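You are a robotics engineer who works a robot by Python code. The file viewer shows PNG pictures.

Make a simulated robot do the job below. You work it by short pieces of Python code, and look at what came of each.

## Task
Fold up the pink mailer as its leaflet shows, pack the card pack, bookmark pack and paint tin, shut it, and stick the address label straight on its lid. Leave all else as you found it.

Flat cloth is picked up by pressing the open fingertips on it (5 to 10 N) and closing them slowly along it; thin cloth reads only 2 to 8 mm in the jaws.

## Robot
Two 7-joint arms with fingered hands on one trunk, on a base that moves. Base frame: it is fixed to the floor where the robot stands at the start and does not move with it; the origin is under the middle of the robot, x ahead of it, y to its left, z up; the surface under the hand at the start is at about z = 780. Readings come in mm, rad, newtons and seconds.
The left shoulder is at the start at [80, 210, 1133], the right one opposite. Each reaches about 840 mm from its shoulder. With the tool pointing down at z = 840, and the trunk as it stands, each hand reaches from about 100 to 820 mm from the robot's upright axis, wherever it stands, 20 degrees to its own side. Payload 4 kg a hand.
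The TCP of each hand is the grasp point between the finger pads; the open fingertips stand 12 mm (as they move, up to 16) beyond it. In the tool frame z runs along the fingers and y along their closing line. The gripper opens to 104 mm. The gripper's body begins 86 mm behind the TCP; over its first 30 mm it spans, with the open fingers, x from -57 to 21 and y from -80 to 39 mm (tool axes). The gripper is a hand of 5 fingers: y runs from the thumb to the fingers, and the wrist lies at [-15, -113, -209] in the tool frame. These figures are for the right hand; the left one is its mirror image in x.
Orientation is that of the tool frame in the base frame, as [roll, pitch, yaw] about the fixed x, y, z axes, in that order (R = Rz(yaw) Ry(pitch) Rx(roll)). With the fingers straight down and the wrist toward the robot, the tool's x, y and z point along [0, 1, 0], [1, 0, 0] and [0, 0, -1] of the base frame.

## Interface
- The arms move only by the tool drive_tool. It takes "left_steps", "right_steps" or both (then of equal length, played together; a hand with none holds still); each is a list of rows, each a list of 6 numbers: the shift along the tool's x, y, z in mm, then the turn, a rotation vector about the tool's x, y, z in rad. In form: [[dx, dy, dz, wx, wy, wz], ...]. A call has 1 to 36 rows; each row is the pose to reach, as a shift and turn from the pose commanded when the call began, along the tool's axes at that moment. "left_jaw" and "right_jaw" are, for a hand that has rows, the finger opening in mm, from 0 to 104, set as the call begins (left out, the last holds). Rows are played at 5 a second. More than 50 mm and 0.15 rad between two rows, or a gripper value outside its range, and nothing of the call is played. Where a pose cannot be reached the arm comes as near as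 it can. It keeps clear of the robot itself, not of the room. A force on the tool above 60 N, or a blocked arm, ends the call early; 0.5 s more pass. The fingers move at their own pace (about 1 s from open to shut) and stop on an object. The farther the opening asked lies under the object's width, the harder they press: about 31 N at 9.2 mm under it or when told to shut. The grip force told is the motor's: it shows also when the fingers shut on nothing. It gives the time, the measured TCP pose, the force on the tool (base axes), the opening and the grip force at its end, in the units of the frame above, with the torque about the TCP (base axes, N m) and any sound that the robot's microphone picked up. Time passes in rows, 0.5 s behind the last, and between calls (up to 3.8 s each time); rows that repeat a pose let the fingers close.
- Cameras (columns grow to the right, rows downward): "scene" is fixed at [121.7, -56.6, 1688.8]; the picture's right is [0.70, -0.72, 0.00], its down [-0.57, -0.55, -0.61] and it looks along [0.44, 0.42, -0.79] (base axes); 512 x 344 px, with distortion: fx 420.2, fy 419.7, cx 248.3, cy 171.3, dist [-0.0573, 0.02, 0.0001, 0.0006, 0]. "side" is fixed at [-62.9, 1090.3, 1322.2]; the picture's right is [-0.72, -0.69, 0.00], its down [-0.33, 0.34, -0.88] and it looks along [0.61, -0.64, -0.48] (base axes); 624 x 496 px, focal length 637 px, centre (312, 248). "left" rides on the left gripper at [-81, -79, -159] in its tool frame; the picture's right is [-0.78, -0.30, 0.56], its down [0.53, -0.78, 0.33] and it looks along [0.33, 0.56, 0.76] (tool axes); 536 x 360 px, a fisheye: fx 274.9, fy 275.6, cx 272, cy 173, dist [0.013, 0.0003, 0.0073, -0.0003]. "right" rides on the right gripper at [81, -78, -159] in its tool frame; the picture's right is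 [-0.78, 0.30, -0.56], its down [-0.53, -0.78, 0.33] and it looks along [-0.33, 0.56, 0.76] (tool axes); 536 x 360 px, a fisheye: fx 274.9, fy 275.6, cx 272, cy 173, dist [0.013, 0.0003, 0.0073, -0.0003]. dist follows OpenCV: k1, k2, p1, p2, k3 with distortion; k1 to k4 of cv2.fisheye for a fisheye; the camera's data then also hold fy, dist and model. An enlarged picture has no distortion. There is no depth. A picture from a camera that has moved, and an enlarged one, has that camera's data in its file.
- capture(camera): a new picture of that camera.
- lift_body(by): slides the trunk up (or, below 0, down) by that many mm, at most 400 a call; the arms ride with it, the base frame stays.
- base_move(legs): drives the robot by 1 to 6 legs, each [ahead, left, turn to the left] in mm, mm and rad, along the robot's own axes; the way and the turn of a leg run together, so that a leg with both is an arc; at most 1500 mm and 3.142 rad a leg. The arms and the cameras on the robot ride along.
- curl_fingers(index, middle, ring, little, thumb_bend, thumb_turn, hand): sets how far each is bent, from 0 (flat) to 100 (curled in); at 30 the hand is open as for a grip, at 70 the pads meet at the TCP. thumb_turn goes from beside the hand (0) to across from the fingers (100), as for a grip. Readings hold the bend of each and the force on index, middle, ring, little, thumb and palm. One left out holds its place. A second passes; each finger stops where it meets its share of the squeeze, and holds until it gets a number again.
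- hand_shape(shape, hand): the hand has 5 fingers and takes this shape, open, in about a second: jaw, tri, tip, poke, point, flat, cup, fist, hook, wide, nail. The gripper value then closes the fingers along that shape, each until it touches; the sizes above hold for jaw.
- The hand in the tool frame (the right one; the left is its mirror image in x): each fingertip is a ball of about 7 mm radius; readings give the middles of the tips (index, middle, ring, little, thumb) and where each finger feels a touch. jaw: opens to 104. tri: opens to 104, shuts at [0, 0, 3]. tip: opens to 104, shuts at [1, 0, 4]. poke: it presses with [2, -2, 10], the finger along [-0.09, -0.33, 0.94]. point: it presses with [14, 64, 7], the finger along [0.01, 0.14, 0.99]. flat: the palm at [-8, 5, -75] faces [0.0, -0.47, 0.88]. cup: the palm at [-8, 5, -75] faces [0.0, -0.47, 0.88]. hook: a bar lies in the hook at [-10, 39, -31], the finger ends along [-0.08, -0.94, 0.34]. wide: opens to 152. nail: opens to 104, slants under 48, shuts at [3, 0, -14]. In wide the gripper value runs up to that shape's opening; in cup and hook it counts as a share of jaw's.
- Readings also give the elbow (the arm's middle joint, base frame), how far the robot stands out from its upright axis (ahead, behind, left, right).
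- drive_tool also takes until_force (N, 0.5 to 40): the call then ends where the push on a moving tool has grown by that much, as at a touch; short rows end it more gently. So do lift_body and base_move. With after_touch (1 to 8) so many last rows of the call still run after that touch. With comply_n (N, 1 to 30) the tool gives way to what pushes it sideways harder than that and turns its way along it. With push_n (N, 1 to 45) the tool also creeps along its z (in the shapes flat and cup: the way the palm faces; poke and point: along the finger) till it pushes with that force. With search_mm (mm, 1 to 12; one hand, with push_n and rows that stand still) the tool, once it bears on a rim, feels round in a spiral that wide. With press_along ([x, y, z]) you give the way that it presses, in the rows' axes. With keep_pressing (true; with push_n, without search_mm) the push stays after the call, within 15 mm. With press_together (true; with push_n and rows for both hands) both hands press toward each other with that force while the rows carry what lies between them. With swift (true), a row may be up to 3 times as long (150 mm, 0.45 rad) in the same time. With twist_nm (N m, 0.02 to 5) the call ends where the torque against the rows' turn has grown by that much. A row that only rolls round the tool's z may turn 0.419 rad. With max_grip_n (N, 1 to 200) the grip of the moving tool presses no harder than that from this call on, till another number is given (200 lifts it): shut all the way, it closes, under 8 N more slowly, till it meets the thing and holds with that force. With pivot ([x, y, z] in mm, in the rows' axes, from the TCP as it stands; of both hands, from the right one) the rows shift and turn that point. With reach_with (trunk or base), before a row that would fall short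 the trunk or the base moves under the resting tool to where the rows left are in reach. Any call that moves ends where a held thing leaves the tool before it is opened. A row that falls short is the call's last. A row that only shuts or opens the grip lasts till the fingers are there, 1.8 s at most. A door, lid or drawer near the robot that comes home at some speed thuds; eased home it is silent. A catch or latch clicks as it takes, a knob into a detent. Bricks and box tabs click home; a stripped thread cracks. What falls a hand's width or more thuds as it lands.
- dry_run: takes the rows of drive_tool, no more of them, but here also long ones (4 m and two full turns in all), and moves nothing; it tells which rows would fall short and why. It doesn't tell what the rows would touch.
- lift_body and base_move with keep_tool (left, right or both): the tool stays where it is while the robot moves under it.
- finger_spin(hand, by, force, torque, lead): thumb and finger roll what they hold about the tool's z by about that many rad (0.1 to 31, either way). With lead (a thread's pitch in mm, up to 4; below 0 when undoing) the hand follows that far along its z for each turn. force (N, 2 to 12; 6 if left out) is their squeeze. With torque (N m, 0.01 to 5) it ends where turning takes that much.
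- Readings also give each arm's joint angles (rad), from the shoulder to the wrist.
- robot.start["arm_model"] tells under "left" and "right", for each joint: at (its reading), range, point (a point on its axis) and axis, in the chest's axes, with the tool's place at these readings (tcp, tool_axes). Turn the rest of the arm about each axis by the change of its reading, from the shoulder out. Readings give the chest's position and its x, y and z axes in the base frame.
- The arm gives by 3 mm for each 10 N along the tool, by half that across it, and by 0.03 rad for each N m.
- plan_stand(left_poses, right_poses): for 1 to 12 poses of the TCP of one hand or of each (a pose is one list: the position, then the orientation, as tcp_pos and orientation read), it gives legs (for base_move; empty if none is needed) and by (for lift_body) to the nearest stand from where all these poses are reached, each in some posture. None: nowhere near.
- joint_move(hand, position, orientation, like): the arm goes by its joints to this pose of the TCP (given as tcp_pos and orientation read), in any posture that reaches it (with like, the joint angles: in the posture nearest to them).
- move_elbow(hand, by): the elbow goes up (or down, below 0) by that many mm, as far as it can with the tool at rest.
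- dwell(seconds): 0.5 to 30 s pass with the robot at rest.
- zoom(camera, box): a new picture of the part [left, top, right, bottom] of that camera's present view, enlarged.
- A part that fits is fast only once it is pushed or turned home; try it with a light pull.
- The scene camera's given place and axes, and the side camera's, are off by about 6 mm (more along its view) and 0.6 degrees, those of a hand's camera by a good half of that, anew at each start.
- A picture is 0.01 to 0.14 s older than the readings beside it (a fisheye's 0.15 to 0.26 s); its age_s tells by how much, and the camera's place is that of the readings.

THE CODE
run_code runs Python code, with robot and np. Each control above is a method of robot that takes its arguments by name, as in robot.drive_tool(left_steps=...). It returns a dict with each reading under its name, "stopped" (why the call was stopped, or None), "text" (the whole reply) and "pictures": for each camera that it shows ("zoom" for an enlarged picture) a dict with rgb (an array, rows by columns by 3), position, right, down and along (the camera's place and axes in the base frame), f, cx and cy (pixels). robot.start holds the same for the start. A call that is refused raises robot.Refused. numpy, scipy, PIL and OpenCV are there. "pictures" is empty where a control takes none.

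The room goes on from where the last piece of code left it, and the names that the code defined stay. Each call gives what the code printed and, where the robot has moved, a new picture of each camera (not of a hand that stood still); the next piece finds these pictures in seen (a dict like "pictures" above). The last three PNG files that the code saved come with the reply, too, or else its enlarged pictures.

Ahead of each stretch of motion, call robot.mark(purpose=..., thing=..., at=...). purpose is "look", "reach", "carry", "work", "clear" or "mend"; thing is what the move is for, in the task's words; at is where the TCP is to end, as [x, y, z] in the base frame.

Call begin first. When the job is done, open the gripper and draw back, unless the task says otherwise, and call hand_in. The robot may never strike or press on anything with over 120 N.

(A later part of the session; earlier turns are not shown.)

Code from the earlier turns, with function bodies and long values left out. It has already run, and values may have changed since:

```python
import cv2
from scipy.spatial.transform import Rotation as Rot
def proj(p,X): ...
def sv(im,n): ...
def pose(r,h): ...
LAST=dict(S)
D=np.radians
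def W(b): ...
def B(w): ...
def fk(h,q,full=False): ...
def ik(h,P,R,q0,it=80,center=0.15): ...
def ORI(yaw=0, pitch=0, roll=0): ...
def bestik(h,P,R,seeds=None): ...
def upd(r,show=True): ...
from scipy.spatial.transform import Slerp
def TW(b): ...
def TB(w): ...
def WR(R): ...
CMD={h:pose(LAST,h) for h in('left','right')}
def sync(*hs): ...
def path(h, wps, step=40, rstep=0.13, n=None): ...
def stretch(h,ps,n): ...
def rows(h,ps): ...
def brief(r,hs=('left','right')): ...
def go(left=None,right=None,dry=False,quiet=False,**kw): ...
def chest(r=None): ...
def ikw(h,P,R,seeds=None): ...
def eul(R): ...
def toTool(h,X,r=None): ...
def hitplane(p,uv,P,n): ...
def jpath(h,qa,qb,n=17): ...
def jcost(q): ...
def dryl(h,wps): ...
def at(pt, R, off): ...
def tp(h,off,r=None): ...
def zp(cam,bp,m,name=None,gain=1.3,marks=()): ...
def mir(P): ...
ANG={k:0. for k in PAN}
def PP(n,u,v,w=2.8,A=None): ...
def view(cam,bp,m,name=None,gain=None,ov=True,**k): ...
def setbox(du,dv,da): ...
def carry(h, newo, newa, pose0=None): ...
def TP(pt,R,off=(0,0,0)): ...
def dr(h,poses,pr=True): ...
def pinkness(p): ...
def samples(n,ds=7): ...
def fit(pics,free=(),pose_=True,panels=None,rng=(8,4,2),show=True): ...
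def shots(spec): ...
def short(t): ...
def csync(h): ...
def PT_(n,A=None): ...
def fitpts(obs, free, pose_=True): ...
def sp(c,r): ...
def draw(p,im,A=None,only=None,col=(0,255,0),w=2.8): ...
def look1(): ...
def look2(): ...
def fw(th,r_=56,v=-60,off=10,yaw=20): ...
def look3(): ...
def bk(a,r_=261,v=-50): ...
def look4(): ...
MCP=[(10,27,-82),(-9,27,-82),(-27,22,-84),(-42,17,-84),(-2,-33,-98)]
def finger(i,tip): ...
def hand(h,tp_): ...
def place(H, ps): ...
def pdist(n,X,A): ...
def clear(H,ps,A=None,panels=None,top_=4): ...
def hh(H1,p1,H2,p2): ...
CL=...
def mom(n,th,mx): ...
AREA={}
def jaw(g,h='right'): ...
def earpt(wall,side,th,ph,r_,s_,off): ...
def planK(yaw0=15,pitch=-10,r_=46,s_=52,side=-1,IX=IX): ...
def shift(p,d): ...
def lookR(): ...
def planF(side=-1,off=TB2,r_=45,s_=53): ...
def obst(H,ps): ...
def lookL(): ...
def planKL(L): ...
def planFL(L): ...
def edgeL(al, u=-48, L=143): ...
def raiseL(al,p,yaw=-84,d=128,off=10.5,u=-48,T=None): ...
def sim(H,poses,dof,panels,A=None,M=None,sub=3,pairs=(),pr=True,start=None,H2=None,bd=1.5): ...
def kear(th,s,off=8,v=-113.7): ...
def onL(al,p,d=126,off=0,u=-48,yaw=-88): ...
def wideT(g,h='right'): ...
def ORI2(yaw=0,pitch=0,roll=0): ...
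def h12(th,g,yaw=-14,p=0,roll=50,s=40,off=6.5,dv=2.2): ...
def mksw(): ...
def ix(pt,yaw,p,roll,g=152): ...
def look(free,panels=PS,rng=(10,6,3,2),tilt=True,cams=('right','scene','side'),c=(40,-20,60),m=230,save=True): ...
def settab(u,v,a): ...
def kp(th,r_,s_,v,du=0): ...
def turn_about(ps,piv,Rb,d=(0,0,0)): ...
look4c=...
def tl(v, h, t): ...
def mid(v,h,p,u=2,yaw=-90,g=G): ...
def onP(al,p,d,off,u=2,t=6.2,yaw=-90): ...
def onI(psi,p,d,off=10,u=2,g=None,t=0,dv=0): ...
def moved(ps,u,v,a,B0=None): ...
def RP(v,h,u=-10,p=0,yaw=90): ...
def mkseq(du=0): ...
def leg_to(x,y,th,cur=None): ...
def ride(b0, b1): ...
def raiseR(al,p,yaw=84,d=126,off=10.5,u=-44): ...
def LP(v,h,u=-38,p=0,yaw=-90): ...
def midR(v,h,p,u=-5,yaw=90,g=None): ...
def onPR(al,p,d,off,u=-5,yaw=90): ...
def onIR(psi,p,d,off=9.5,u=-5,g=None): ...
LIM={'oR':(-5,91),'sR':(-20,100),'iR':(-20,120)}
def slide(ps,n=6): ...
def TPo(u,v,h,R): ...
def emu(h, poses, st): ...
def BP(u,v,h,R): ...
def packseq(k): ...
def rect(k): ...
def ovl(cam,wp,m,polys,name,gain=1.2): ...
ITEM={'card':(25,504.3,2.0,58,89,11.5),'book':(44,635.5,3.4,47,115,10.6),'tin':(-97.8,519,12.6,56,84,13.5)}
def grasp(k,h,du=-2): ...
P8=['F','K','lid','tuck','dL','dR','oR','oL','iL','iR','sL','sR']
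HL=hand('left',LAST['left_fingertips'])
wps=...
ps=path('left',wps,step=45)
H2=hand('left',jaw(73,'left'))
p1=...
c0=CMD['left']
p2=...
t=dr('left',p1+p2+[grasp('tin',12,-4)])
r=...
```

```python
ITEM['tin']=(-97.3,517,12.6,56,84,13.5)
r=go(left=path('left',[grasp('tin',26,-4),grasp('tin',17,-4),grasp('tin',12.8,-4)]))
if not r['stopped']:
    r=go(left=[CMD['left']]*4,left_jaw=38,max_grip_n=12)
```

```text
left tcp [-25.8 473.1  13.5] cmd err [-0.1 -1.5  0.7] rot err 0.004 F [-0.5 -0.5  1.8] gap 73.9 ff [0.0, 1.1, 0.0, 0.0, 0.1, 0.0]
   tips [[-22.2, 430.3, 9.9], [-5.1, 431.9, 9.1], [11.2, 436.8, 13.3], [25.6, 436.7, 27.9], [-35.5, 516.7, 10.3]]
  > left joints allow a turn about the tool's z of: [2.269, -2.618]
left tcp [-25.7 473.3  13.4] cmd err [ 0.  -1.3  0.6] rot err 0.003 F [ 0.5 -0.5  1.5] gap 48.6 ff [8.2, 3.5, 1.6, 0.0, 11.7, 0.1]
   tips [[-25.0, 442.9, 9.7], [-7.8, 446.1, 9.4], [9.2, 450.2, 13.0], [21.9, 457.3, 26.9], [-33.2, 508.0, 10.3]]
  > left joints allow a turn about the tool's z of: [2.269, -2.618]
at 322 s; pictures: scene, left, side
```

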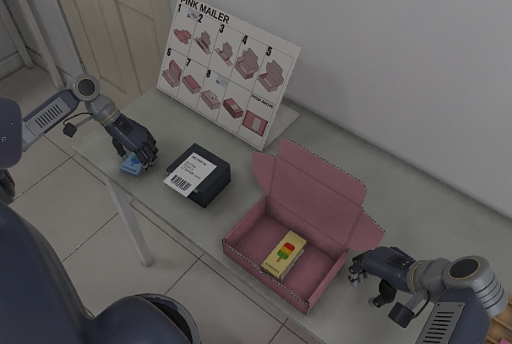

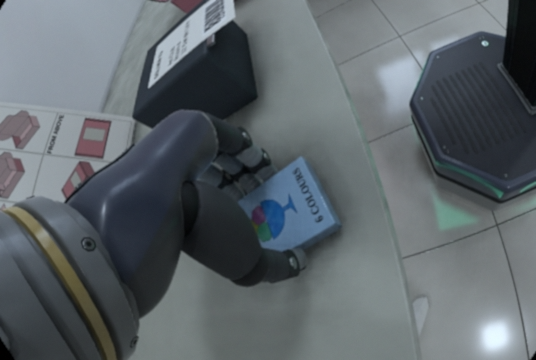

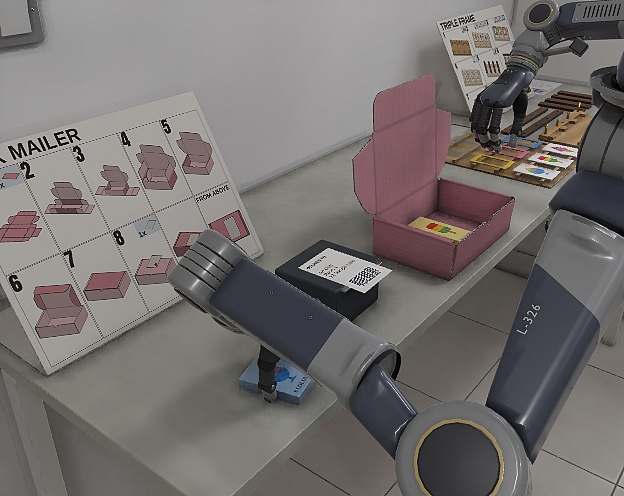

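```python
HL=hand('left',LAST['left_fingertips'])
wps=[grasp('tin',22,-4),grasp('tin',62,-4),TPo(-101,500,104,ORI(-78)),TPo(-100,455,125,ORI(-80)),BP(-12,200,125,ORI(-87)),BP(-8,50,122,ORI(-90)),BP(-5,2,95,ORI(-90)),BP(-4,2,62,ORI(-90)),BP(-4,2,44.5,ORI(-90))+(20,),BP(-4,2,37.5,ORI(-90))+(7,)]
ps=path('left',wps,step=45)
print(len(ps),min((clear(HL,p,panels=P8,top_=1)[0] for p in ps[3:])),min(obst(HL,p) for p in ps))
t=dr('left',ps)
if t.startswith('every'):
    robot.mark(purpose='carry',thing='paint tin',at=ps[-1][0].round().tolist())
    r=go(left=ps)
    view('scene',(0,0,40),170,'a.png',ov=False); view('left',(0,0,10),90,'b.png',ov=False);
```

```text
19 (18.3, 'tuck', 'wrist') (36.4, 'label', 'th3')
every row is in reach
left tcp [-5.3  0.9 38.8] cmd err [-1.3 -1.1  1.3] rot err 0.005 F [-1.9  1.2  3.1] gap 48.6 ff [6.8, 3.5, 1.4, 0.0, 12.2, 0.0]
   tips [[-11.3, -29.0, 35.2], [6.1, -29.6, 34.9], [21.5, -30.3, 38.9], [37.6, -25.1, 52.3], [-4.6, 36.7, 35.9]]
  > left joints allow a turn about the tool's z of: [1.047, -2.967]
at 326 s; pictures: scene, left, side, a.png, b.png
```

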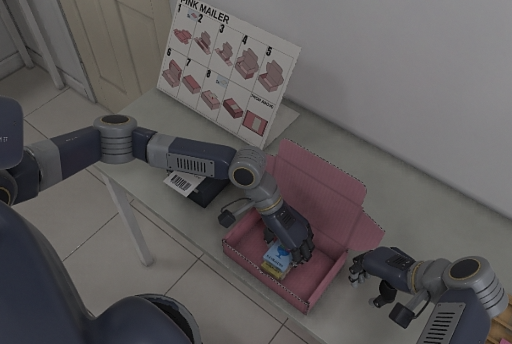

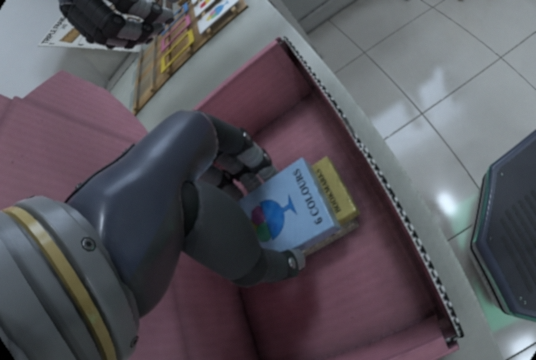

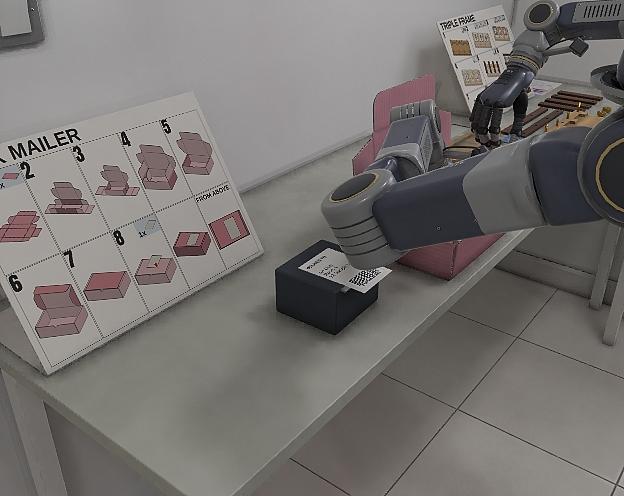

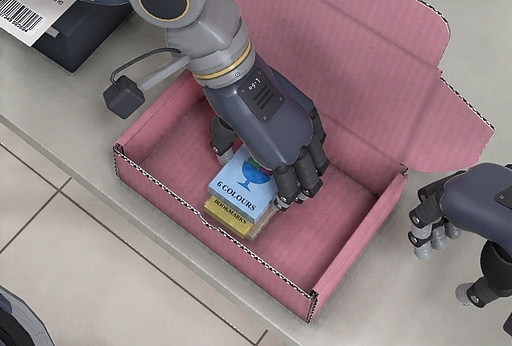

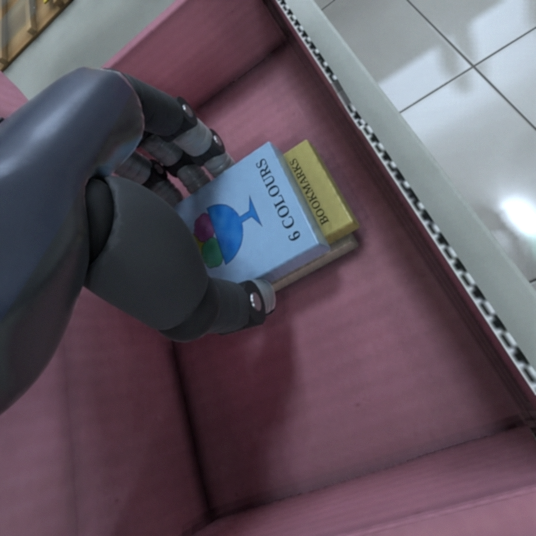

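```python
print(CL); print({k:v for k,v in AREA.items() if k in('lid','tuck','dL','dR')}); print(MCP)
for g in (0,30,60,104):
    T=jaw(g); print(g,'thumb',np.round(finger(4,T[4])).tolist(),'idx',np.round(finger(0,T[0])).tolist())
print(ORI2(0,0,58).round(2))
print(PP('lid',208,-105.7,1.4),PP('lid',143,0,1.4),PP('lid',288.7,0,1.4),PP('tuck',352,0,1.4))
```

```text
{'F': 227, 'K': 227, 'lid': 211, 'tuck': 201, 'dL': 136, 'dR': 136, 'oL': 152, 'oR': 152, 'sL': 144, 'sR': 144, 'iL': 144, 'iR': 144, 'eFL': 42, 'eFR': 42, 'eKL': 42, 'eKR': 42}
{'lid': (np.float64(0.135524312), array([215.85,   0.  ])), 'tuck': (np.float64(0.05492212), array([ 3.19840560e+02, -1.55440533e-15])), 'dL': (np.float64(0.02700148), array([218.27719024, 131.35936633])), 'dR': (np.float64(0.02700148), array([ 218.27719024, -131.35936633]))}
[(10, 27, -82), (-9, 27, -82), (-27, 22, -84), (-42, 17, -84), (-2, -33, -98)]
0 thumb [[-2.0, -33.0, -98.0], [-1.0, -21.0, -51.0], [-0.0, -14.0, -19.0], [0.0, -8.0, 3.0]] idx [[10.0, 27.0, -82.0], [8.0, 27.0, -34.0], [7.0, 17.0, -10.0], [6.0, 7.0, 4.0]]
30 thumb [[-2.0, -33.0, -98.0], [-1.0, -36.0, -50.0], [-0.0, -33.0, -18.0], [0.0, -23.0, 3.0]] idx [[10.0, 27.0, -82.0], [8.0, 39.0, -35.0], [7.0, 32.0, -10.0], [6.0, 22.0, 4.0]]
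60 thumb [[-2.0, -33.0, -98.0], [-1.0, -44.0, -51.0], [-0.0, -45.0, -19.0], [0.0, -38.0, 3.0]] idx [[10.0, 27.0, -82.0], [8.0, 46.0, -38.0], [7.0, 44.0, -12.0], [6.0, 37.0, 4.0]]
104 thumb [[-2.0, -33.0, -98.0], [-1.0, -46.0, -51.0], [-0.0, -54.0, -20.0], [0.0, -60.0, 3.0]] idx [[10.0, 27.0, -82.0], [8.0, 44.0, -37.0], [7.0, 53.0, -12.0], [6.0, 59.0, 4.0]]
[[ 0.    1.    0.  ]
 [ 0.53  0.    0.85]
 [ 0.85  0.   -0.53]]
[  87.19404102 -105.7         134.29511399] [81.0134218   0.         69.58962778] [ 94.8675175   0.        214.6294638] [100.88648975   0.         277.64265268]
at 326 s; pictures: none, as the robot has not moved
```

```python
def flapT(side,phi,r=49,s=209,g=60,roll=58,yaw=0,pitch=0,gap=10.4,du=0):
    sg=-1 if side=='right' else 1
    hg=PP('lid',s,sg*105.7,1.4); R,_=PT_('lid'); nin=R[:,2]  # inner normal of the lid
    ev=np.array([0,sg,0.]); e=np.cos(D(phi))*ev+np.sin(D(phi))*nin; n=-np.cos(D(phi))*nin+np.sin(D(phi))*ev
    return at(hg+r*e+gap*n+[du,0,0],ORI2(yaw,pitch,-sg*roll),jaw(g,side)[4])
H60=hand('right',jaw(60))
sw=[flapT('right',p) for p in (-10,10,30,50,70,90,110,130,150,165,175)]
A1,M1,log=sim(H60,sw,['lid','dR'],['lid','dR','tuck'])
opts={'hold tin':(hand('left',LAST['left_fingertips']),CMD['left']),'on tin':(hand('left',jaw(0,'left')),BP(-8,2,51,ORI(-90))),'on tin p15':(hand('left',jaw(0,'left')),BP(-10,4,50,ORI(-80,15)))}
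for k,(H,p) in opts.items():
    print(k,[hh(H,p,H60,q)[0] for q in sw[4:]],[clear(H,p,A,['dR','lid','dL','tuck'],1)[0][0] for A in log])
```

```text
{'lid': 0, 'dR': 0} [('dR', 'th2', [219.0, -171.0], 0.1)] [(68.8, 'oR', 'th3')] (141.8, 'tray', 'wrist')
{'lid': 5, 'dR': 7} [('dR', 'th3', [217.0, -168.0], -0.2)] [(67.1, 'oR', 'th3')] (143.1, 'tray', 'wrist')
{'lid': 12, 'dR': 16} [('dR', 'th3', [219.0, -166.0], -0.3)] [(65.7, 'sR', 'th3')] (144.9, 'tray', 'wrist')
{'lid': 22, 'dR': 21} [('dR', 'th3', [216.0, -144.0], -0.3)] [(63.4, 'sR', 'th3')] (147.2, 'tray', 'wrist')
{'lid': 35, 'dR': 16} [('dR', 'th3', [221.0, -130.0], -0.4)] [(60.5, 'sR', 'th3')] (150.1, 'tray', 'wrist')
{'lid': 42, 'dR': 10} [('dR', 'th3', [225.0, -114.0], -0.3)] [(53.6, 'K', 'ring3')] (154.0, 'tray', 'wrist')
{'lid': 44, 'dR': 7} [('lid', 'th3', [229.0, -104.0], -0.1), ('dR', 'th3', [231.0, -105.0], -0.1)] [(49.5, 'K', 'lit3')] (158.8, 'tray', 'wrist')
{'lid': 42, 'dR': 7} [('lid', 'th2', [235.0, -101.0], -0.1)] [(48.1, 'K', 'lit3')] (164.0, 'tray', 'wrist')
{'lid': 37, 'dR': 6} [('lid', 'th2', [229.0, -87.0], -0.1)] [(54.4, 'K', 'lit3')] (168.5, 'tray', 'wrist')
{'lid': 31, 'dR': 9} [('lid', 'th2', [225.0, -80.0], 0.5), ('dR', 'flange', [276.0, -184.0], -0.1)] [(60.4, 'K', 'th3')] (170.7, 'tray', 'wrist')
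{'lid': 29, 'dR': 9} [('dR', 'flange', [273.0, -180.0], -0.1)] [(58.3, 'K', 'th3')] (171.5, 'tray', 'wrist')
hold tin [87.5, 73.3, 59.0, 46.6, 37.7, 35.7, 37.5] [18.4, 2.4, -18.3, -45.8, -42.9, -35.6, -31.8, -36.8, -43.8, -49.7, -52.3]
on tin [93.4, 77.0, 60.7, 47.0, 37.0, 35.5, 37.9] [23.6, 6.4, -15.4, -42.6, -44.4, -30.7, -26.5, -32.0, -41.7, -45.2, -47.3]
on tin p15 [107.9, 92.4, 77.0, 64.2, 56.8, 54.0, 55.0] [36.0, 35.4, 27.5, 11.3, -15.4, -33.3, -37.3, -32.0, -19.1, -6.4, -2.8]
at 326 s; pictures: none, as the robot has not moved
```

```python
pL,RL=pose(LAST,'left'); wc=pL+RL@np.array([15,-113,-209.]); print('wrist',B(wc).round())
for cam,n in(('scene','a.png'),('side','b.png')):
    p=zp(cam,B(wc),130,None,1.6 if cam=='scene' else 1.3); im=draw(p,p['im'].copy())
    for k in range(-80,81,20):
        u=proj(p,W(B(wc)+[k,0,0])); cv2.drawMarker(im,(int(u[0]),int(u[1])),(255,255,0) if k else (255,0,0),cv2.MARKER_CROSS,7,1)
    sv(cv2.resize(im,None,fx=1.6,fy=1.6,interpolation=cv2.INTER_CUBIC),n)
am=robot.start['arm_model']['left']; print(am if len(str(am))<2500 else list(am.keys()))
print({k:LAST[k] for k in LAST if 'joint' in k or 'chest' in k})
```

```text
wrist [  9. 115. 247.]
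{'at': [-1.43676, -1.16012, 2.50856, 1.87483, 1.40586, -1.90031, -0.11432], 'range': [[-1.8675, 1.8675], [-1.15192, 2.16421], [-2.56563, 2.56563], [0.03491, 2.56563], [-2.86234, 2.86234], [-2.00713, 2.00713], [-3.00197, 3.00197]], 'point': [[77.5, 208.0, 70.6], [77.6, 208.1, 0.6], [66.7, 289.9, -35.2], [30.3, 472.9, -133.6], [82.5, 463.4, -51.1], [195.4, 485.1, 117.4], [237.7, 485.2, 61.6]], 'axis': [[-0.0021, -0.0017, 1.0], [-0.991, -0.1336, -0.0023], [0.1217, -0.9093, 0.3979], [0.8317, -0.1254, -0.5409], [-0.5534, -0.1063, -0.8261], [0.0911, -0.9936, 0.0668], [-0.6043, -0.0018, 0.7967]], 'slides': [False, False, False, False, False, False, False], 'tcp': [309.5, 470.6, -91.5], 'tool_axes': [[-0.0002, 1.0, 0.0021], [1.0, 0.0002, 0.0031], [0.0031, 0.0021, -1.0]]}
{'left_joint angles': [-0.024, 1.133, -1.333, 1.194, 1.372, -1.025, -0.497], 'right_joint angles': [1.328, 1.679, -1.751, 1.344, 2.386, -1.349, -1.306], 'chest position': [21.4, 310.0, 1136.0], 'chest axes': [[0.9954, 0.0962, -0.0021], [-0.0961, 0.9954, 0.0015], [0.0023, -0.0012, 1.0]], "right joints allow a turn about the tool's z of": [0.0, -2.269], "left joints allow a turn about the tool's z of": [1.047, -2.967]}
at 326 s; pictures: a.png, b.png
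```

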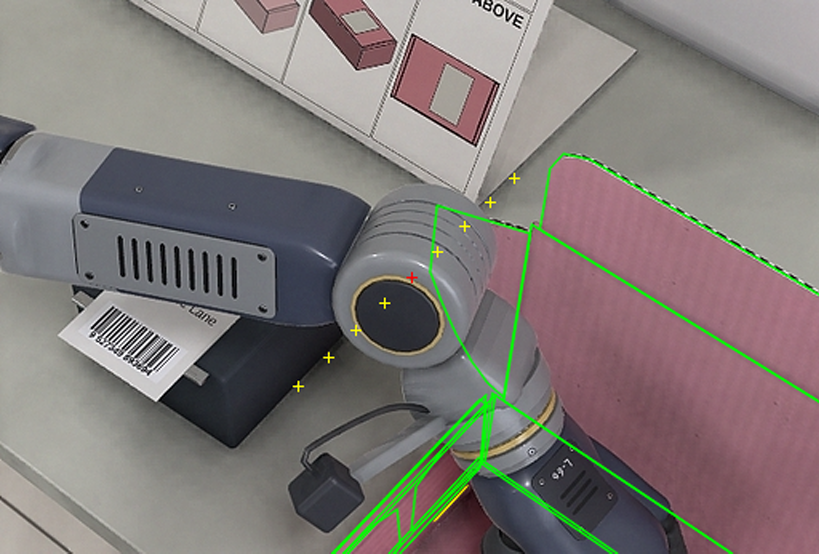

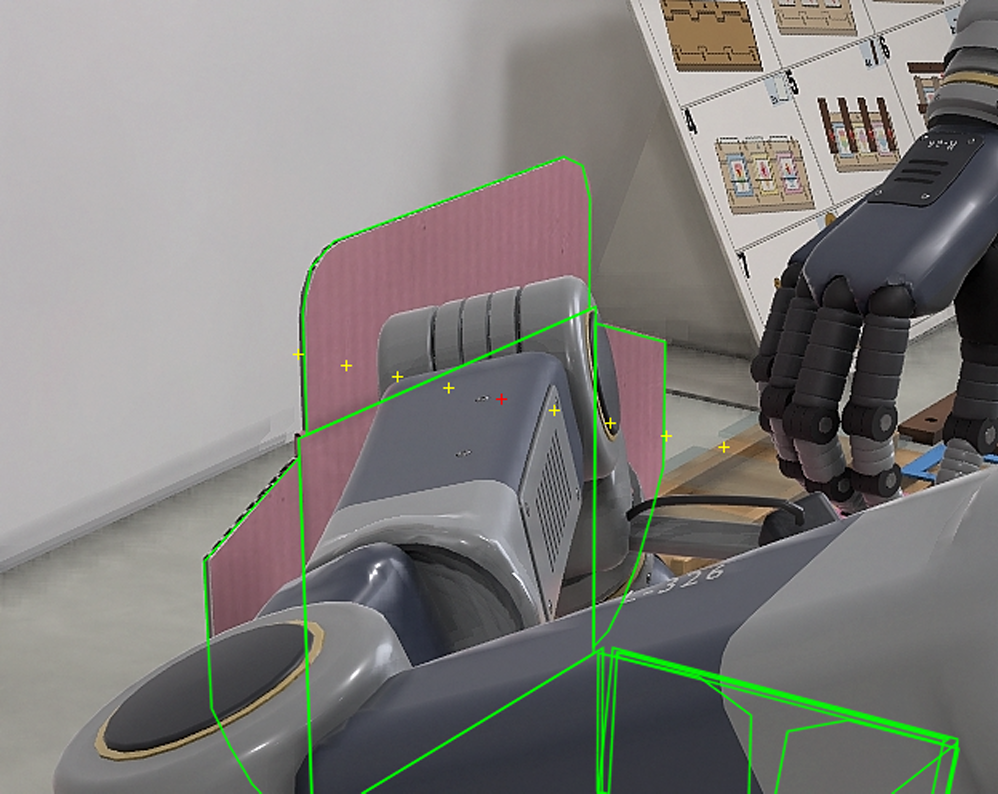

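```python
HL12=hand('left',jaw(12,'left')); holdL=BP(23,8,47,ORI(-88,10))
print('hold',clear(HL12,holdL,panels=P8,top_=5),obst(HL12,holdL))
for a in (3,5,7): print(a,clear(HL12,holdL,dict(ANG,lid=a),['lid','dL','tuck'],3))
SW=[(-10,49,203,0),(8,49,203,-2),(26,49,204,-4),(44,49,206,-5),(62,48,209,-4),(80,47,212,-2),(98,46,214,0),(116,44,215,2),(134,42,215,4),(150,40,215,6)]
def sweep(side,**k): return [flapT(side,p,r=r_,s=s_,du=du,**k) for p,r_,s_,du in SW]
sw=sweep('right')
for lim in (2,9):
    LIM['lid']=(-30,lim); A1,M1,log=sim(H60,sw,['lid','dR'],['lid','dR','tuck']); print()
print([hh(HL12,holdL,H60,q)[0] for q in sw[4:]],[clear(HL12,holdL,A,['dR'],1)[0][0] for A in log],clear(HL12,holdL,dict(ANG,dR=175),['dR'],1))
print([B(p[0]).round().tolist() for p in sw])
```

```text
hold [(3.3, 'dL', 'wrist'), (4.6, 'K', 'lit3'), (5.0, 'lid', 'lit3'), (15.3, 'tuck', 'wrist'), (32.6, 'table', 'th3')] (109.1, 'disp', 'wrist')
3 [(-2.2, 'dL', 'wrist'), (4.7, 'lid', 'palm'), (9.3, 'tuck', 'wrist')]
5 [(-5.7, 'dL', 'wrist'), (2.3, 'lid', 'palm'), (5.4, 'tuck', 'wrist')]
7 [(-8.9, 'dL', 'wrist'), (-1.7, 'lid', 'flange'), (1.8, 'tuck', 'wrist')]
{'lid': 0, 'dR': 0} [('dR', 'th2', [213.0, -171.0], 0.1)] [(63.8, 'oR', 'th3')] (135.8, 'tray', 'wrist')
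{'lid': 2, 'dR': 12} [('dR', 'th3', [210.0, -168.0], -0.2)] [(61.7, 'oR', 'th3')] (137.0, 'tray', 'wrist')
{'lid': 2, 'dR': 27} [('dR', 'th3', [209.0, -164.0], -0.1)] [(61.6, 'sR', 'th3')] (139.6, 'tray', 'wrist')
{'lid': 2, 'dR': 46} [('dR', 'th3', [207.0, -156.0], -0.4)] [(61.6, 'sR', 'th3')] (143.5, 'tray', 'wrist')
{'lid': 2, 'dR': 62} [('dR', 'th3', [210.0, -155.0], -0.4)] [(61.4, 'sR', 'th3')] (148.8, 'tray', 'wrist')
{'lid': 2, 'dR': 79} [('dR', 'th3', [213.0, -152.0], -0.4)] [(59.9, 'K', 'ring3')] (154.7, 'tray', 'wrist')
{'lid': -1, 'dR': 97} [('dR', 'th3', [213.0, -153.0], -0.4)] [(57.1, 'K', 'ring3')] (160.2, 'tray', 'wrist')
{'lid': -5, 'dR': 114} [('dR', 'th3', [212.0, -154.0], -0.3)] [(57.0, 'K', 'lit3')] (164.9, 'tray', 'wrist')
{'lid': -8, 'dR': 129} [('dR', 'th3', [210.0, -153.0], -0.4)] [(59.7, 'K', 'lit3')] (168.2, 'tray', 'wrist')
{'lid': -11, 'dR': 142} [('dR', 'th3', [210.0, -151.0], -0.4)] [(66.4, 'K', 'lit3')] (170.3, 'tray', 'wrist')

{'lid': 0, 'dR': 0} [('dR', 'th2', [213.0, -171.0], 0.1)] [(63.8, 'oR', 'th3')] (135.8, 'tray', 'wrist')
{'lid': 5, 'dR': 8} [('dR', 'th3', [210.0, -168.0], -0.2)] [(61.7, 'oR', 'th3')] (137.0, 'tray', 'wrist')
{'lid': 9, 'dR': 20} [('dR', 'th3', [212.0, -165.0], -0.2)] [(61.6, 'sR', 'th3')] (139.6, 'tray', 'wrist')
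{'lid': 9, 'dR': 39} [('dR', 'th3', [210.0, -152.0], -0.4)] [(61.6, 'sR', 'th3')] (143.5, 'tray', 'wrist')
{'lid': 9, 'dR': 57} [('dR', 'th3', [214.0, -149.0], -0.4)] [(61.4, 'sR', 'th3')] (148.8, 'tray', 'wrist')
{'lid': 6, 'dR': 78} [('dR', 'th3', [216.0, -148.0], -0.4)] [(59.9, 'K', 'ring3')] (154.7, 'tray', 'wrist')
{'lid': -1, 'dR': 97} [('dR', 'th3', [213.0, -153.0], -0.4)] [(57.1, 'K', 'ring3')] (160.2, 'tray', 'wrist')
{'lid': -5, 'dR': 114} [('dR', 'th3', [212.0, -154.0], -0.3)] [(57.0, 'K', 'lit3')] (164.9, 'tray', 'wrist')
{'lid': -8, 'dR': 129} [('dR', 'th3', [210.0, -153.0], -0.4)] [(59.7, 'K', 'lit3')] (168.2, 'tray', 'wrist')
{'lid': -11, 'dR': 142} [('dR', 'th3', [210.0, -151.0], -0.4)] [(66.4, 'K', 'lit3')] (170.3, 'tray', 'wrist')

[104.7, 94.4, 82.3, 70.8, 60.8, 55.1] [32.6, 32.6, 32.6, 32.6, 32.6, 32.6, 32.6, 32.6, 32.6, 32.6] [(32.6, 'table', 'th3')]
[[143.0, -155.0, 129.0], [126.0, -158.0, 131.0], [109.0, -157.0, 133.0], [94.0, -151.0, 136.0], [84.0, -140.0, 140.0], [79.0, -127.0, 144.0], [79.0, -112.0, 146.0], [84.0, -98.0, 147.0], [93.0, -87.0, 146.0], [103.0, -79.0, 146.0]]
at 326 s; pictures: none, as the robot has not moved
```

```python
LIM.pop('lid')
def mid(a,b,t): return Slerp([0,1],Rot.from_matrix([a,b]))(t).as_matrix()
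Ra,Rb_=CMD['right'][1],sw[0][1]
pre=shift(sw[0],(5,0,0))
pr=path('right',[(W((40,-215,140)),mid(Ra,Rb_,.38)),(W((118,-215,135)),mid(Ra,Rb_,.75)),(W((148,-190,131)),mid(Ra,Rb_,.92)),pre],step=30,rstep=0.135)
print(len(pr))
for p in pr: print(B(p[0]).round(),clear(H60,p,panels=P8,top_=2),obst(H60,p))
dr('right',pr+sw+[shift(sw[-1],(-10,0,0))])
l1=path('left',[BP(-4,2,39.3,ORI(-90)),BP(-4,2,40.3,ORI(-90)),BP(-4,2,43,ORI(-90)),BP(-4,2,52,ORI(-90)),BP(0,3,60,ORI(-90,2))])
dr('left',l1+[BP(23,8,58,ORI(-88,10)),holdL])
```

```text
14
[  -3. -195.  140.] [(21.4, 'dR', 'lit1'), (61.5, 'lid', 'ring1')] (160.4, 'tray', 'th3')
[   7. -200.  140.] [(18.4, 'dR', 'lit2'), (62.0, 'lid', 'mid1')] (157.2, 'tray', 'th3')
[  18. -205.  140.] [(16.3, 'dR', 'ring2'), (65.3, 'lid', 'mid1')] (154.4, 'tray', 'th3')
[  29. -210.  140.] [(15.4, 'dR', 'mid2'), (70.3, 'lid', 'idx2')] (152.0, 'tray', 'th3')
[  40. -215.  140.] [(18.7, 'dR', 'mid2'), (73.8, 'lid', 'idx2')] (150.0, 'tray', 'th3')
[  56. -215.  139.] [(14.9, 'dR', 'idx3'), (73.5, 'lid', 'idx3')] (151.0, 'tray', 'th3')
[  71. -215.  138.] [(17.8, 'dR', 'idx3'), (76.1, 'lid', 'idx3')] (151.7, 'tray', 'th3')
[  87. -215.  137.] [(29.9, 'dR', 'idx3'), (82.3, 'lid', 'idx3')] (150.3, 'tray', 'lit3')
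[ 102. -215.  136.] [(45.4, 'dR', 'idx3'), (91.6, 'lid', 'idx3')] (144.6, 'tray', 'lit3')
[ 118. -215.  135.] [(50.4, 'dR', 'th3'), (103.0, 'lid', 'idx3')] (139.1, 'tray', 'lit3')
[ 133. -202.  133.] [(34.5, 'dR', 'th3'), (93.1, 'lid', 'th3')] (134.3, 'tray', 'palm')
[ 148. -190.  131.] [(25.4, 'dR', 'th3'), (79.2, 'lid', 'th3')] (130.1, 'tray', 'palm')
[ 148. -172.  130.] [(13.8, 'dR', 'th3'), (60.5, 'lid', 'th3')] (134.8, 'tray', 'palm')
[ 148. -155.  129.] [(4.5, 'dR', 'th2'), (42.5, 'lid', 'th3')] (135.8, 'tray', 'wrist')
every row is in reach
every row is in reach
at 326 s; pictures: scene, side
```

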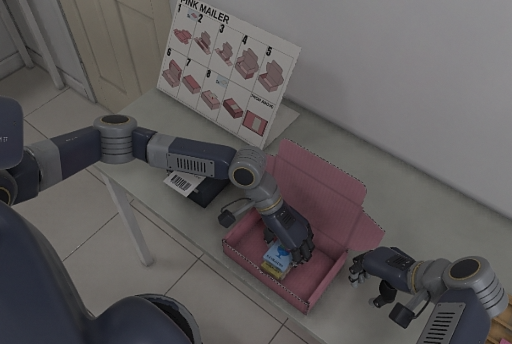

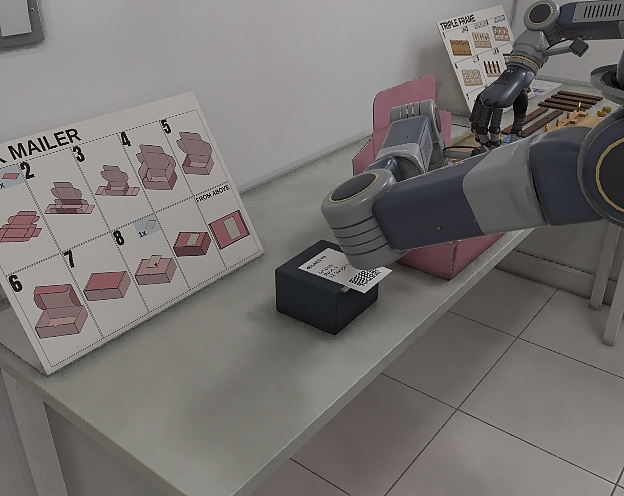

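```python
robot.mark(purpose='clear',thing='paint tin',at=l1[-1][0].round().tolist())
r=go(left=l1,right=pr[:5],left_jaw=67,right_jaw=60)
if not r['stopped']:
    Rh=ORI(-88,10)
    l2=path('left',[BP(8,5,60,ORI(-89.5,5)),BP(16,7,60,ORI(-89,8)),BP(22,8,59,Rh),BP(22,8,57,Rh),BP(22,8,54,Rh),BP(22,8,51,Rh),BP(22,8,48.5,Rh),BP(22,8,46.5,Rh),BP(22,8,45.5,Rh)])
    robot.mark(purpose='reach',thing='pink mailer, right dust flap',at=pr[-1][0].round().tolist())
    r=go(left=l2,right=pr[5:],left_jaw=12)
    view('scene',(40,-30,100),220,'a.png',ov=False); view('right',(87,-140,140),110,'b.png'); view('left',(20,0,40),90,'c.png',ov=False);
```

```text
left tcp [-0.7  2.4 60.9] cmd err [-0.7 -0.6  0.9] rot err 0.006 F [-0.7 -0.5 -0.1] gap 67.2 ff [0.0, 0.0, 0.0, 0.0, 0.0, 0.0]
   tips [[-6.8, -37.5, 58.2], [12.4, -38.5, 58.3], [26.4, -37.7, 61.9], [41.9, -38.6, 74.3], [0.2, 44.3, 56.7]]
right tcp [  39.7 -214.7  141.1] cmd err [-0.3  0.3  1.1] rot err 0.006 F [ 0.2 -0.2  0.6] gap 59.8 ff [0.0, 0.2, 0.0, 0.0, 0.1, 0.0]
   tips [[61.7, -183.6, 144.8], [72.8, -194.3, 138.9], [85.7, -205.2, 133.5], [99.6, -218.4, 137.1], [11.4, -240.2, 133.2]]
  > left joints allow a turn about the tool's z of: [1.222, -2.967]
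  > right joints allow a turn about the tool's z of: [0.698, -0.698]
left tcp [23.5  6.4 55.5] cmd err [ 1.5 -1.6 10. ] rot err 0.004 F [ 0.2 -0.3 17.4] gap 12.3 ff [0.1, 0.0, 0.1, 0.0, 17.4, 0.0]
   tips [[17.3, -7.9, 53.7], [35.1, -6.8, 54.8], [50.3, -6.7, 58.1], [66.5, -6.0, 70.2], [23.1, 17.7, 50.9]]
right tcp [ 149.5 -156.6  129.6] cmd err [ 1.1 -1.9  0.5] rot err 0.003 F [-0.2 -0.1 -0.8] gap 59.8 ff [0.1, 0.0, 0.0, 0.1, 0.0, 0.0]
   tips [[187.0, -149.7, 132.0], [186.8, -159.9, 118.9], [187.7, -171.3, 105.4], [189.0, -189.6, 98.5], [110.6, -154.2, 128.1]]
  > left joints allow a turn about the tool's z of: [1.222, -3.142]
  > right joints allow a turn about the tool's z of: [1.92, -0.698]
at 331 s; pictures: scene, right, left, side, a.png, b.png, c.png
```

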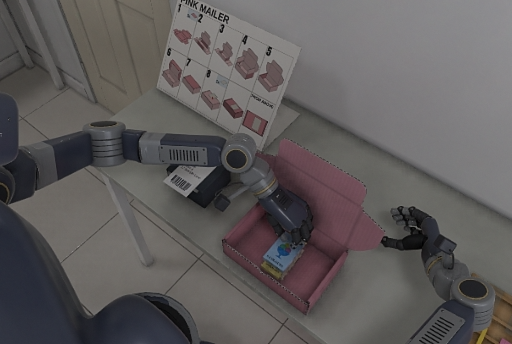

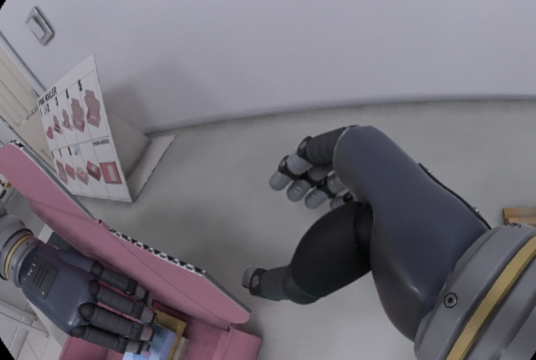

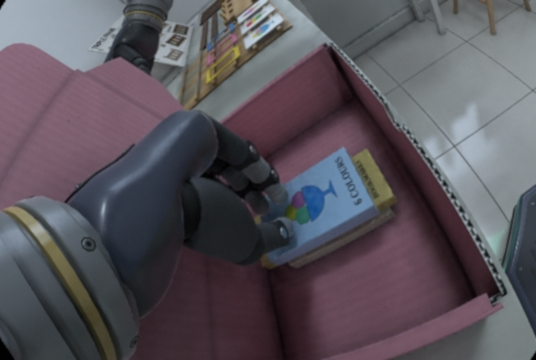

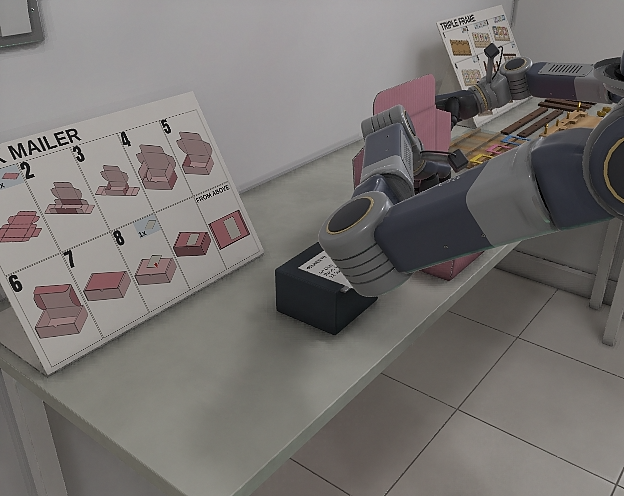

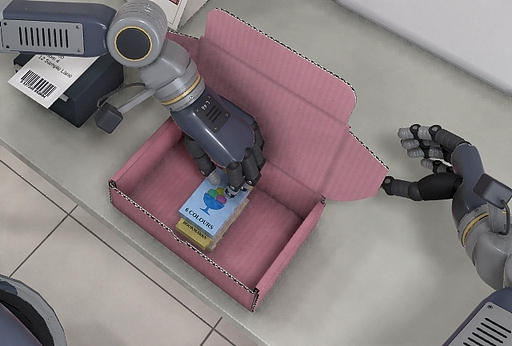

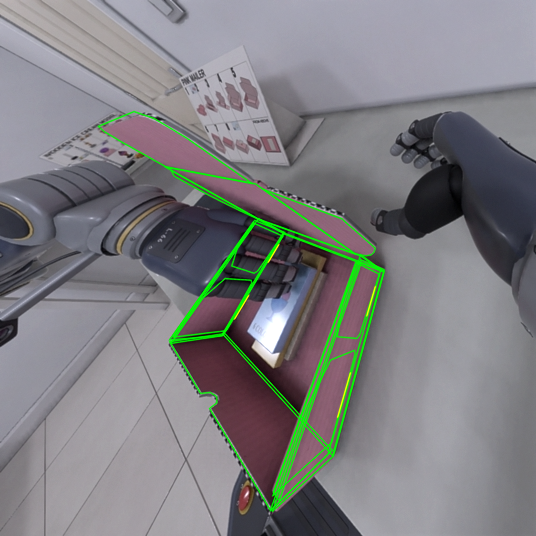

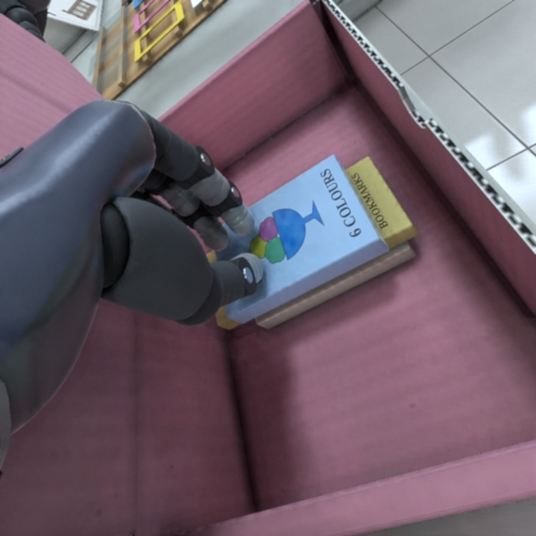

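```python
robot.mark(purpose='work',thing='pink mailer, right dust flap',at=sw[6][0].round().tolist())
r=go(right=path('right',sw[1:7],step=12))
print('left F',LAST['left_contact_force'])
ANG['dR']=97
look4c(['lid','dR','K'],panels=['F','K','lid','tuck','dL','dR','oR','oL'],c=(50,-40,110))
```

```text
right tcp [  79.3 -112.6  147.1] cmd err [ 0.3 -0.5  0.8] rot err 0.003 F [-0.7 -1.7  0.8] gap 60.8 ff [0.0, 0.1, 0.1, 0.0, 1.7, 0.0]
   tips [[116.8, -105.7, 149.5], [116.6, -115.8, 136.4], [117.5, -127.3, 122.9], [118.8, -145.5, 116.0], [39.3, -109.6, 146.1]]
  > right joints allow a turn about the tool's z of: [0.873, -1.571]
left F [0.3, -2.3, 16.3]
box in TAB [-80.3  41. ] -0.36 deg {'lid': np.float64(0.4), 'dR': np.float64(96.4), 'K': np.float64(85.7)} inliers 354 of 547
at 334 s; pictures: scene, right, side, a.png, b.png, c.png
```

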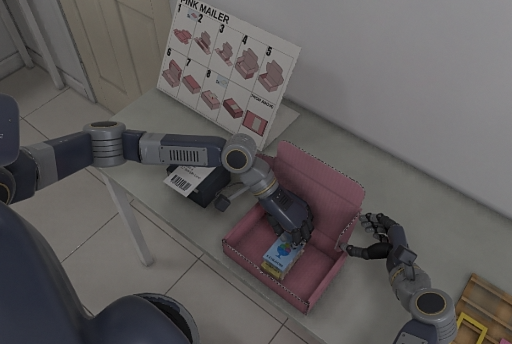

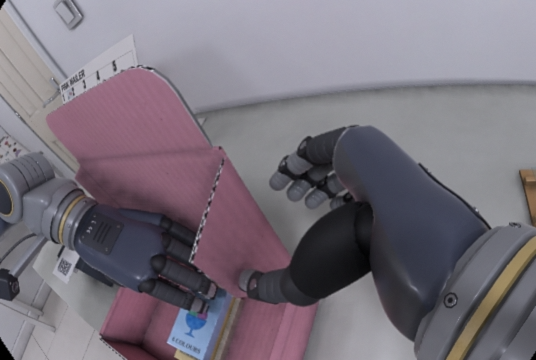

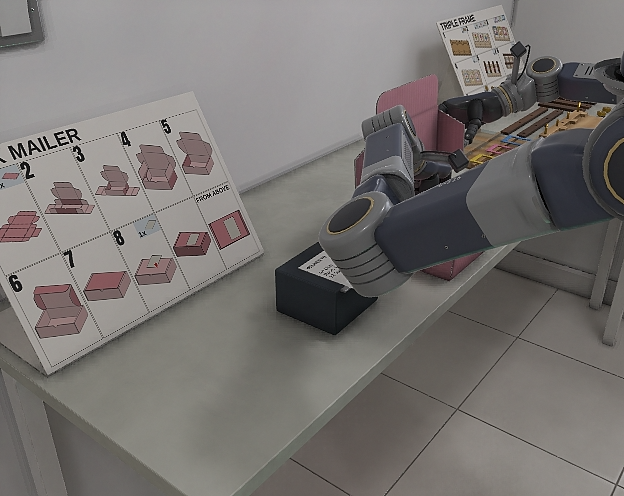

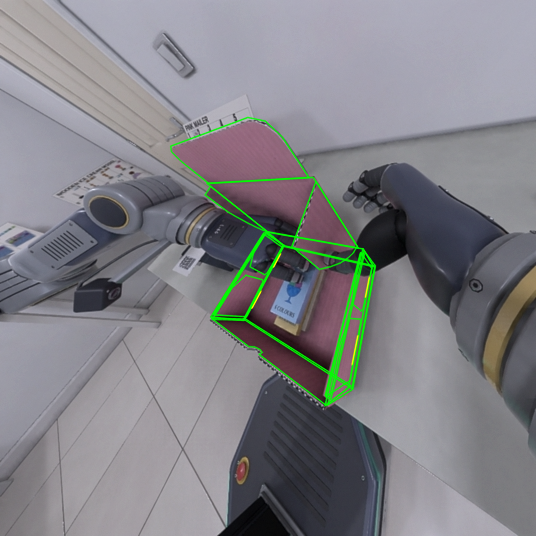

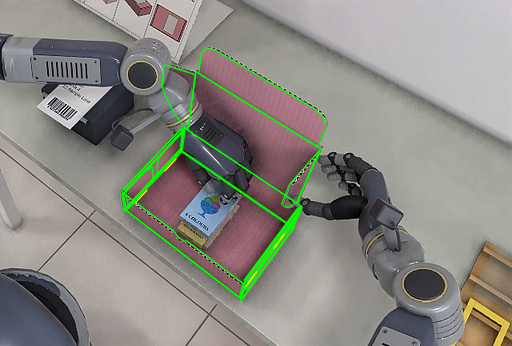

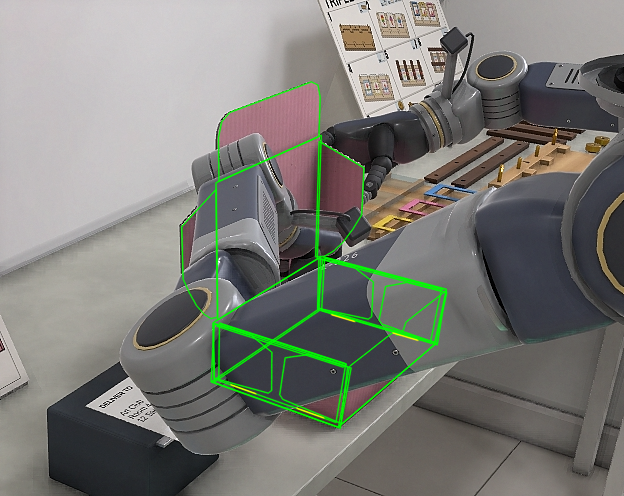

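```python
pin=(W((88,-70,146)),sw[8][1])
robot.mark(purpose='work',thing='pink mailer, right dust flap',at=pin[0].round().tolist())
r=go(right=path('right',sw[7:9],step=12))
if not r['stopped']:
    r=go(right=path('right',[pin],step=6)+[pin]*2,right_jaw=0,max_grip_n=10)
    print('left F',LAST['left_contact_force'])
    ANG['dR']=172
    view('right',(80,-70,150),80,'a.png',ov=False); view('scene',(70,-70,140),110,'b.png',ov=False); view('left',(80,-60,140),110,'c.png',ov=False);
```

```text
right tcp [ 92.4 -87.5 145.9] cmd err [-0.8 -1.2 -0.5] rot err 0.003 F [-1.5 -1.7  1.5] gap 62.2 ff [0.1, 0.0, 0.1, 0.0, 2.1, 0.0]
   tips [[129.9, -80.7, 148.3], [129.6, -90.8, 135.2], [130.6, -102.3, 121.7], [131.8, -120.5, 114.8], [54.4, -83.8, 145.0]]
  > right joints allow a turn about the tool's z of: [0.873, -1.571]
right tcp [ 87.9 -72.4 146.7] cmd err [-0.1 -2.4  0.7] rot err 0.003 F [-0.2 -1.3 -0.4] gap 38.9 ff [0.1, 0.0, 0.0, 0.1, 1.5, 0.0]
   tips [[102.0, -65.9, 149.2], [107.8, -76.2, 135.6], [102.8, -85.8, 123.6], [103.1, -105.4, 116.6], [47.1, -69.6, 144.4]]
  > right joints allow a turn about the tool's z of: [0.698, -1.571]
left F [0.8, -1.1, 17.7]
at 338 s; pictures: scene, right, side, a.png, b.png, c.png
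```

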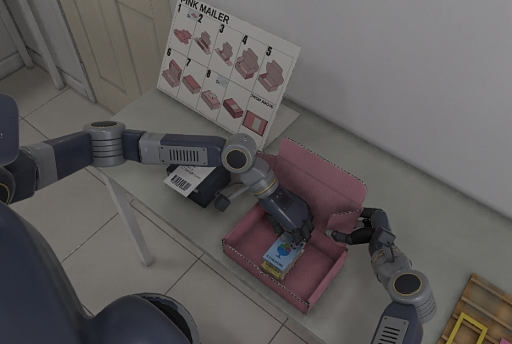

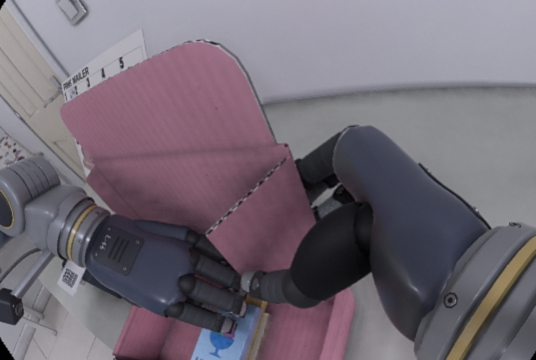

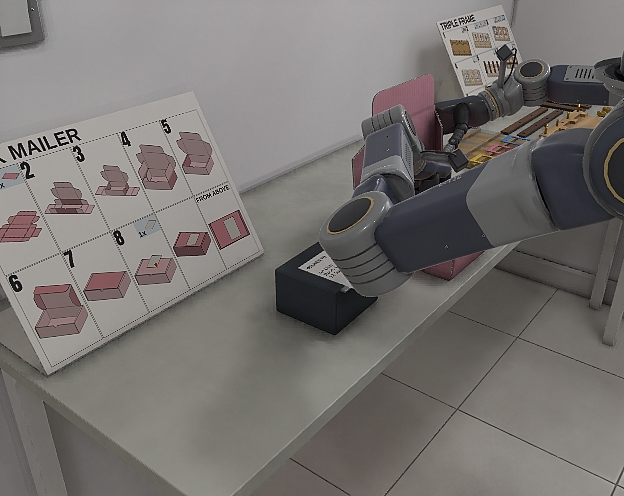

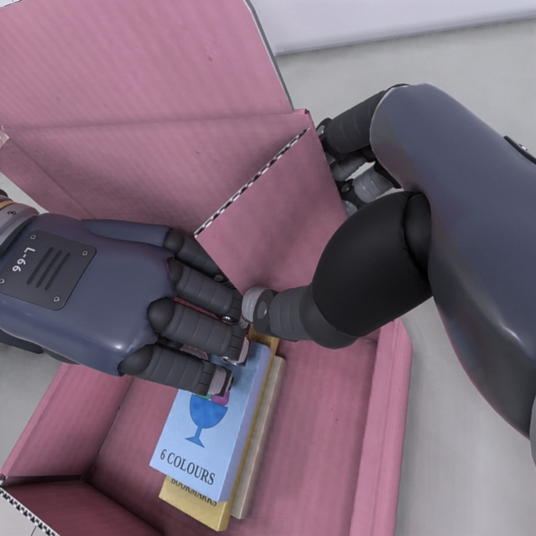

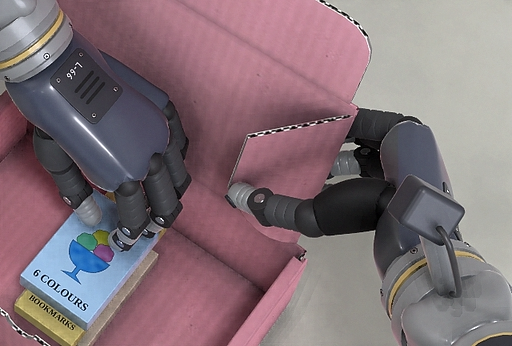

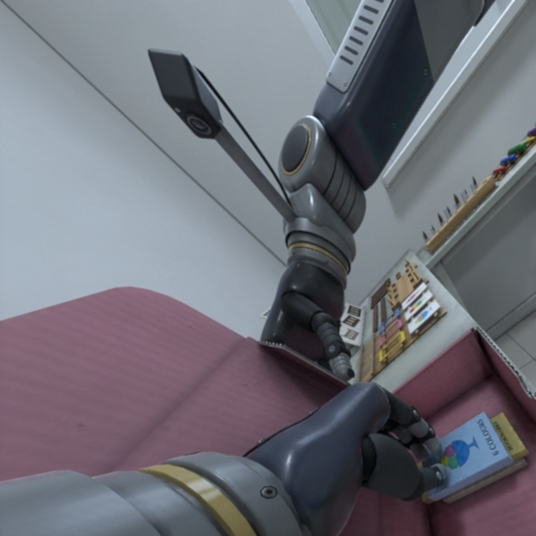

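```python
pin=(W((86,-76,146)),sw[8][1])
r=go(right=path('right',[pin],step=4)+[pin]*3)
view('right',(80,-70,150),80,'a.png',ov=False); view('scene',(70,-70,140),110,'b.png',ov=False);
```

```text
right tcp [ 86.3 -76.4 147. ] cmd err [ 0.3 -0.4  1. ] rot err 0.002 F [3.2 0.8 0.3] gap 1.1 ff [5.5, 3.9, 0.6, 0.1, 6.2, 0.0]
   tips [[85.2, -70.8, 150.0], [86.7, -79.0, 135.5], [87.8, -91.6, 124.5], [88.3, -108.4, 118.2], [68.1, -74.2, 145.7]]
  > right joints allow a turn about the tool's z of: [0.698, -1.571]
at 339 s; pictures: scene, right, side, a.png, b.png
```

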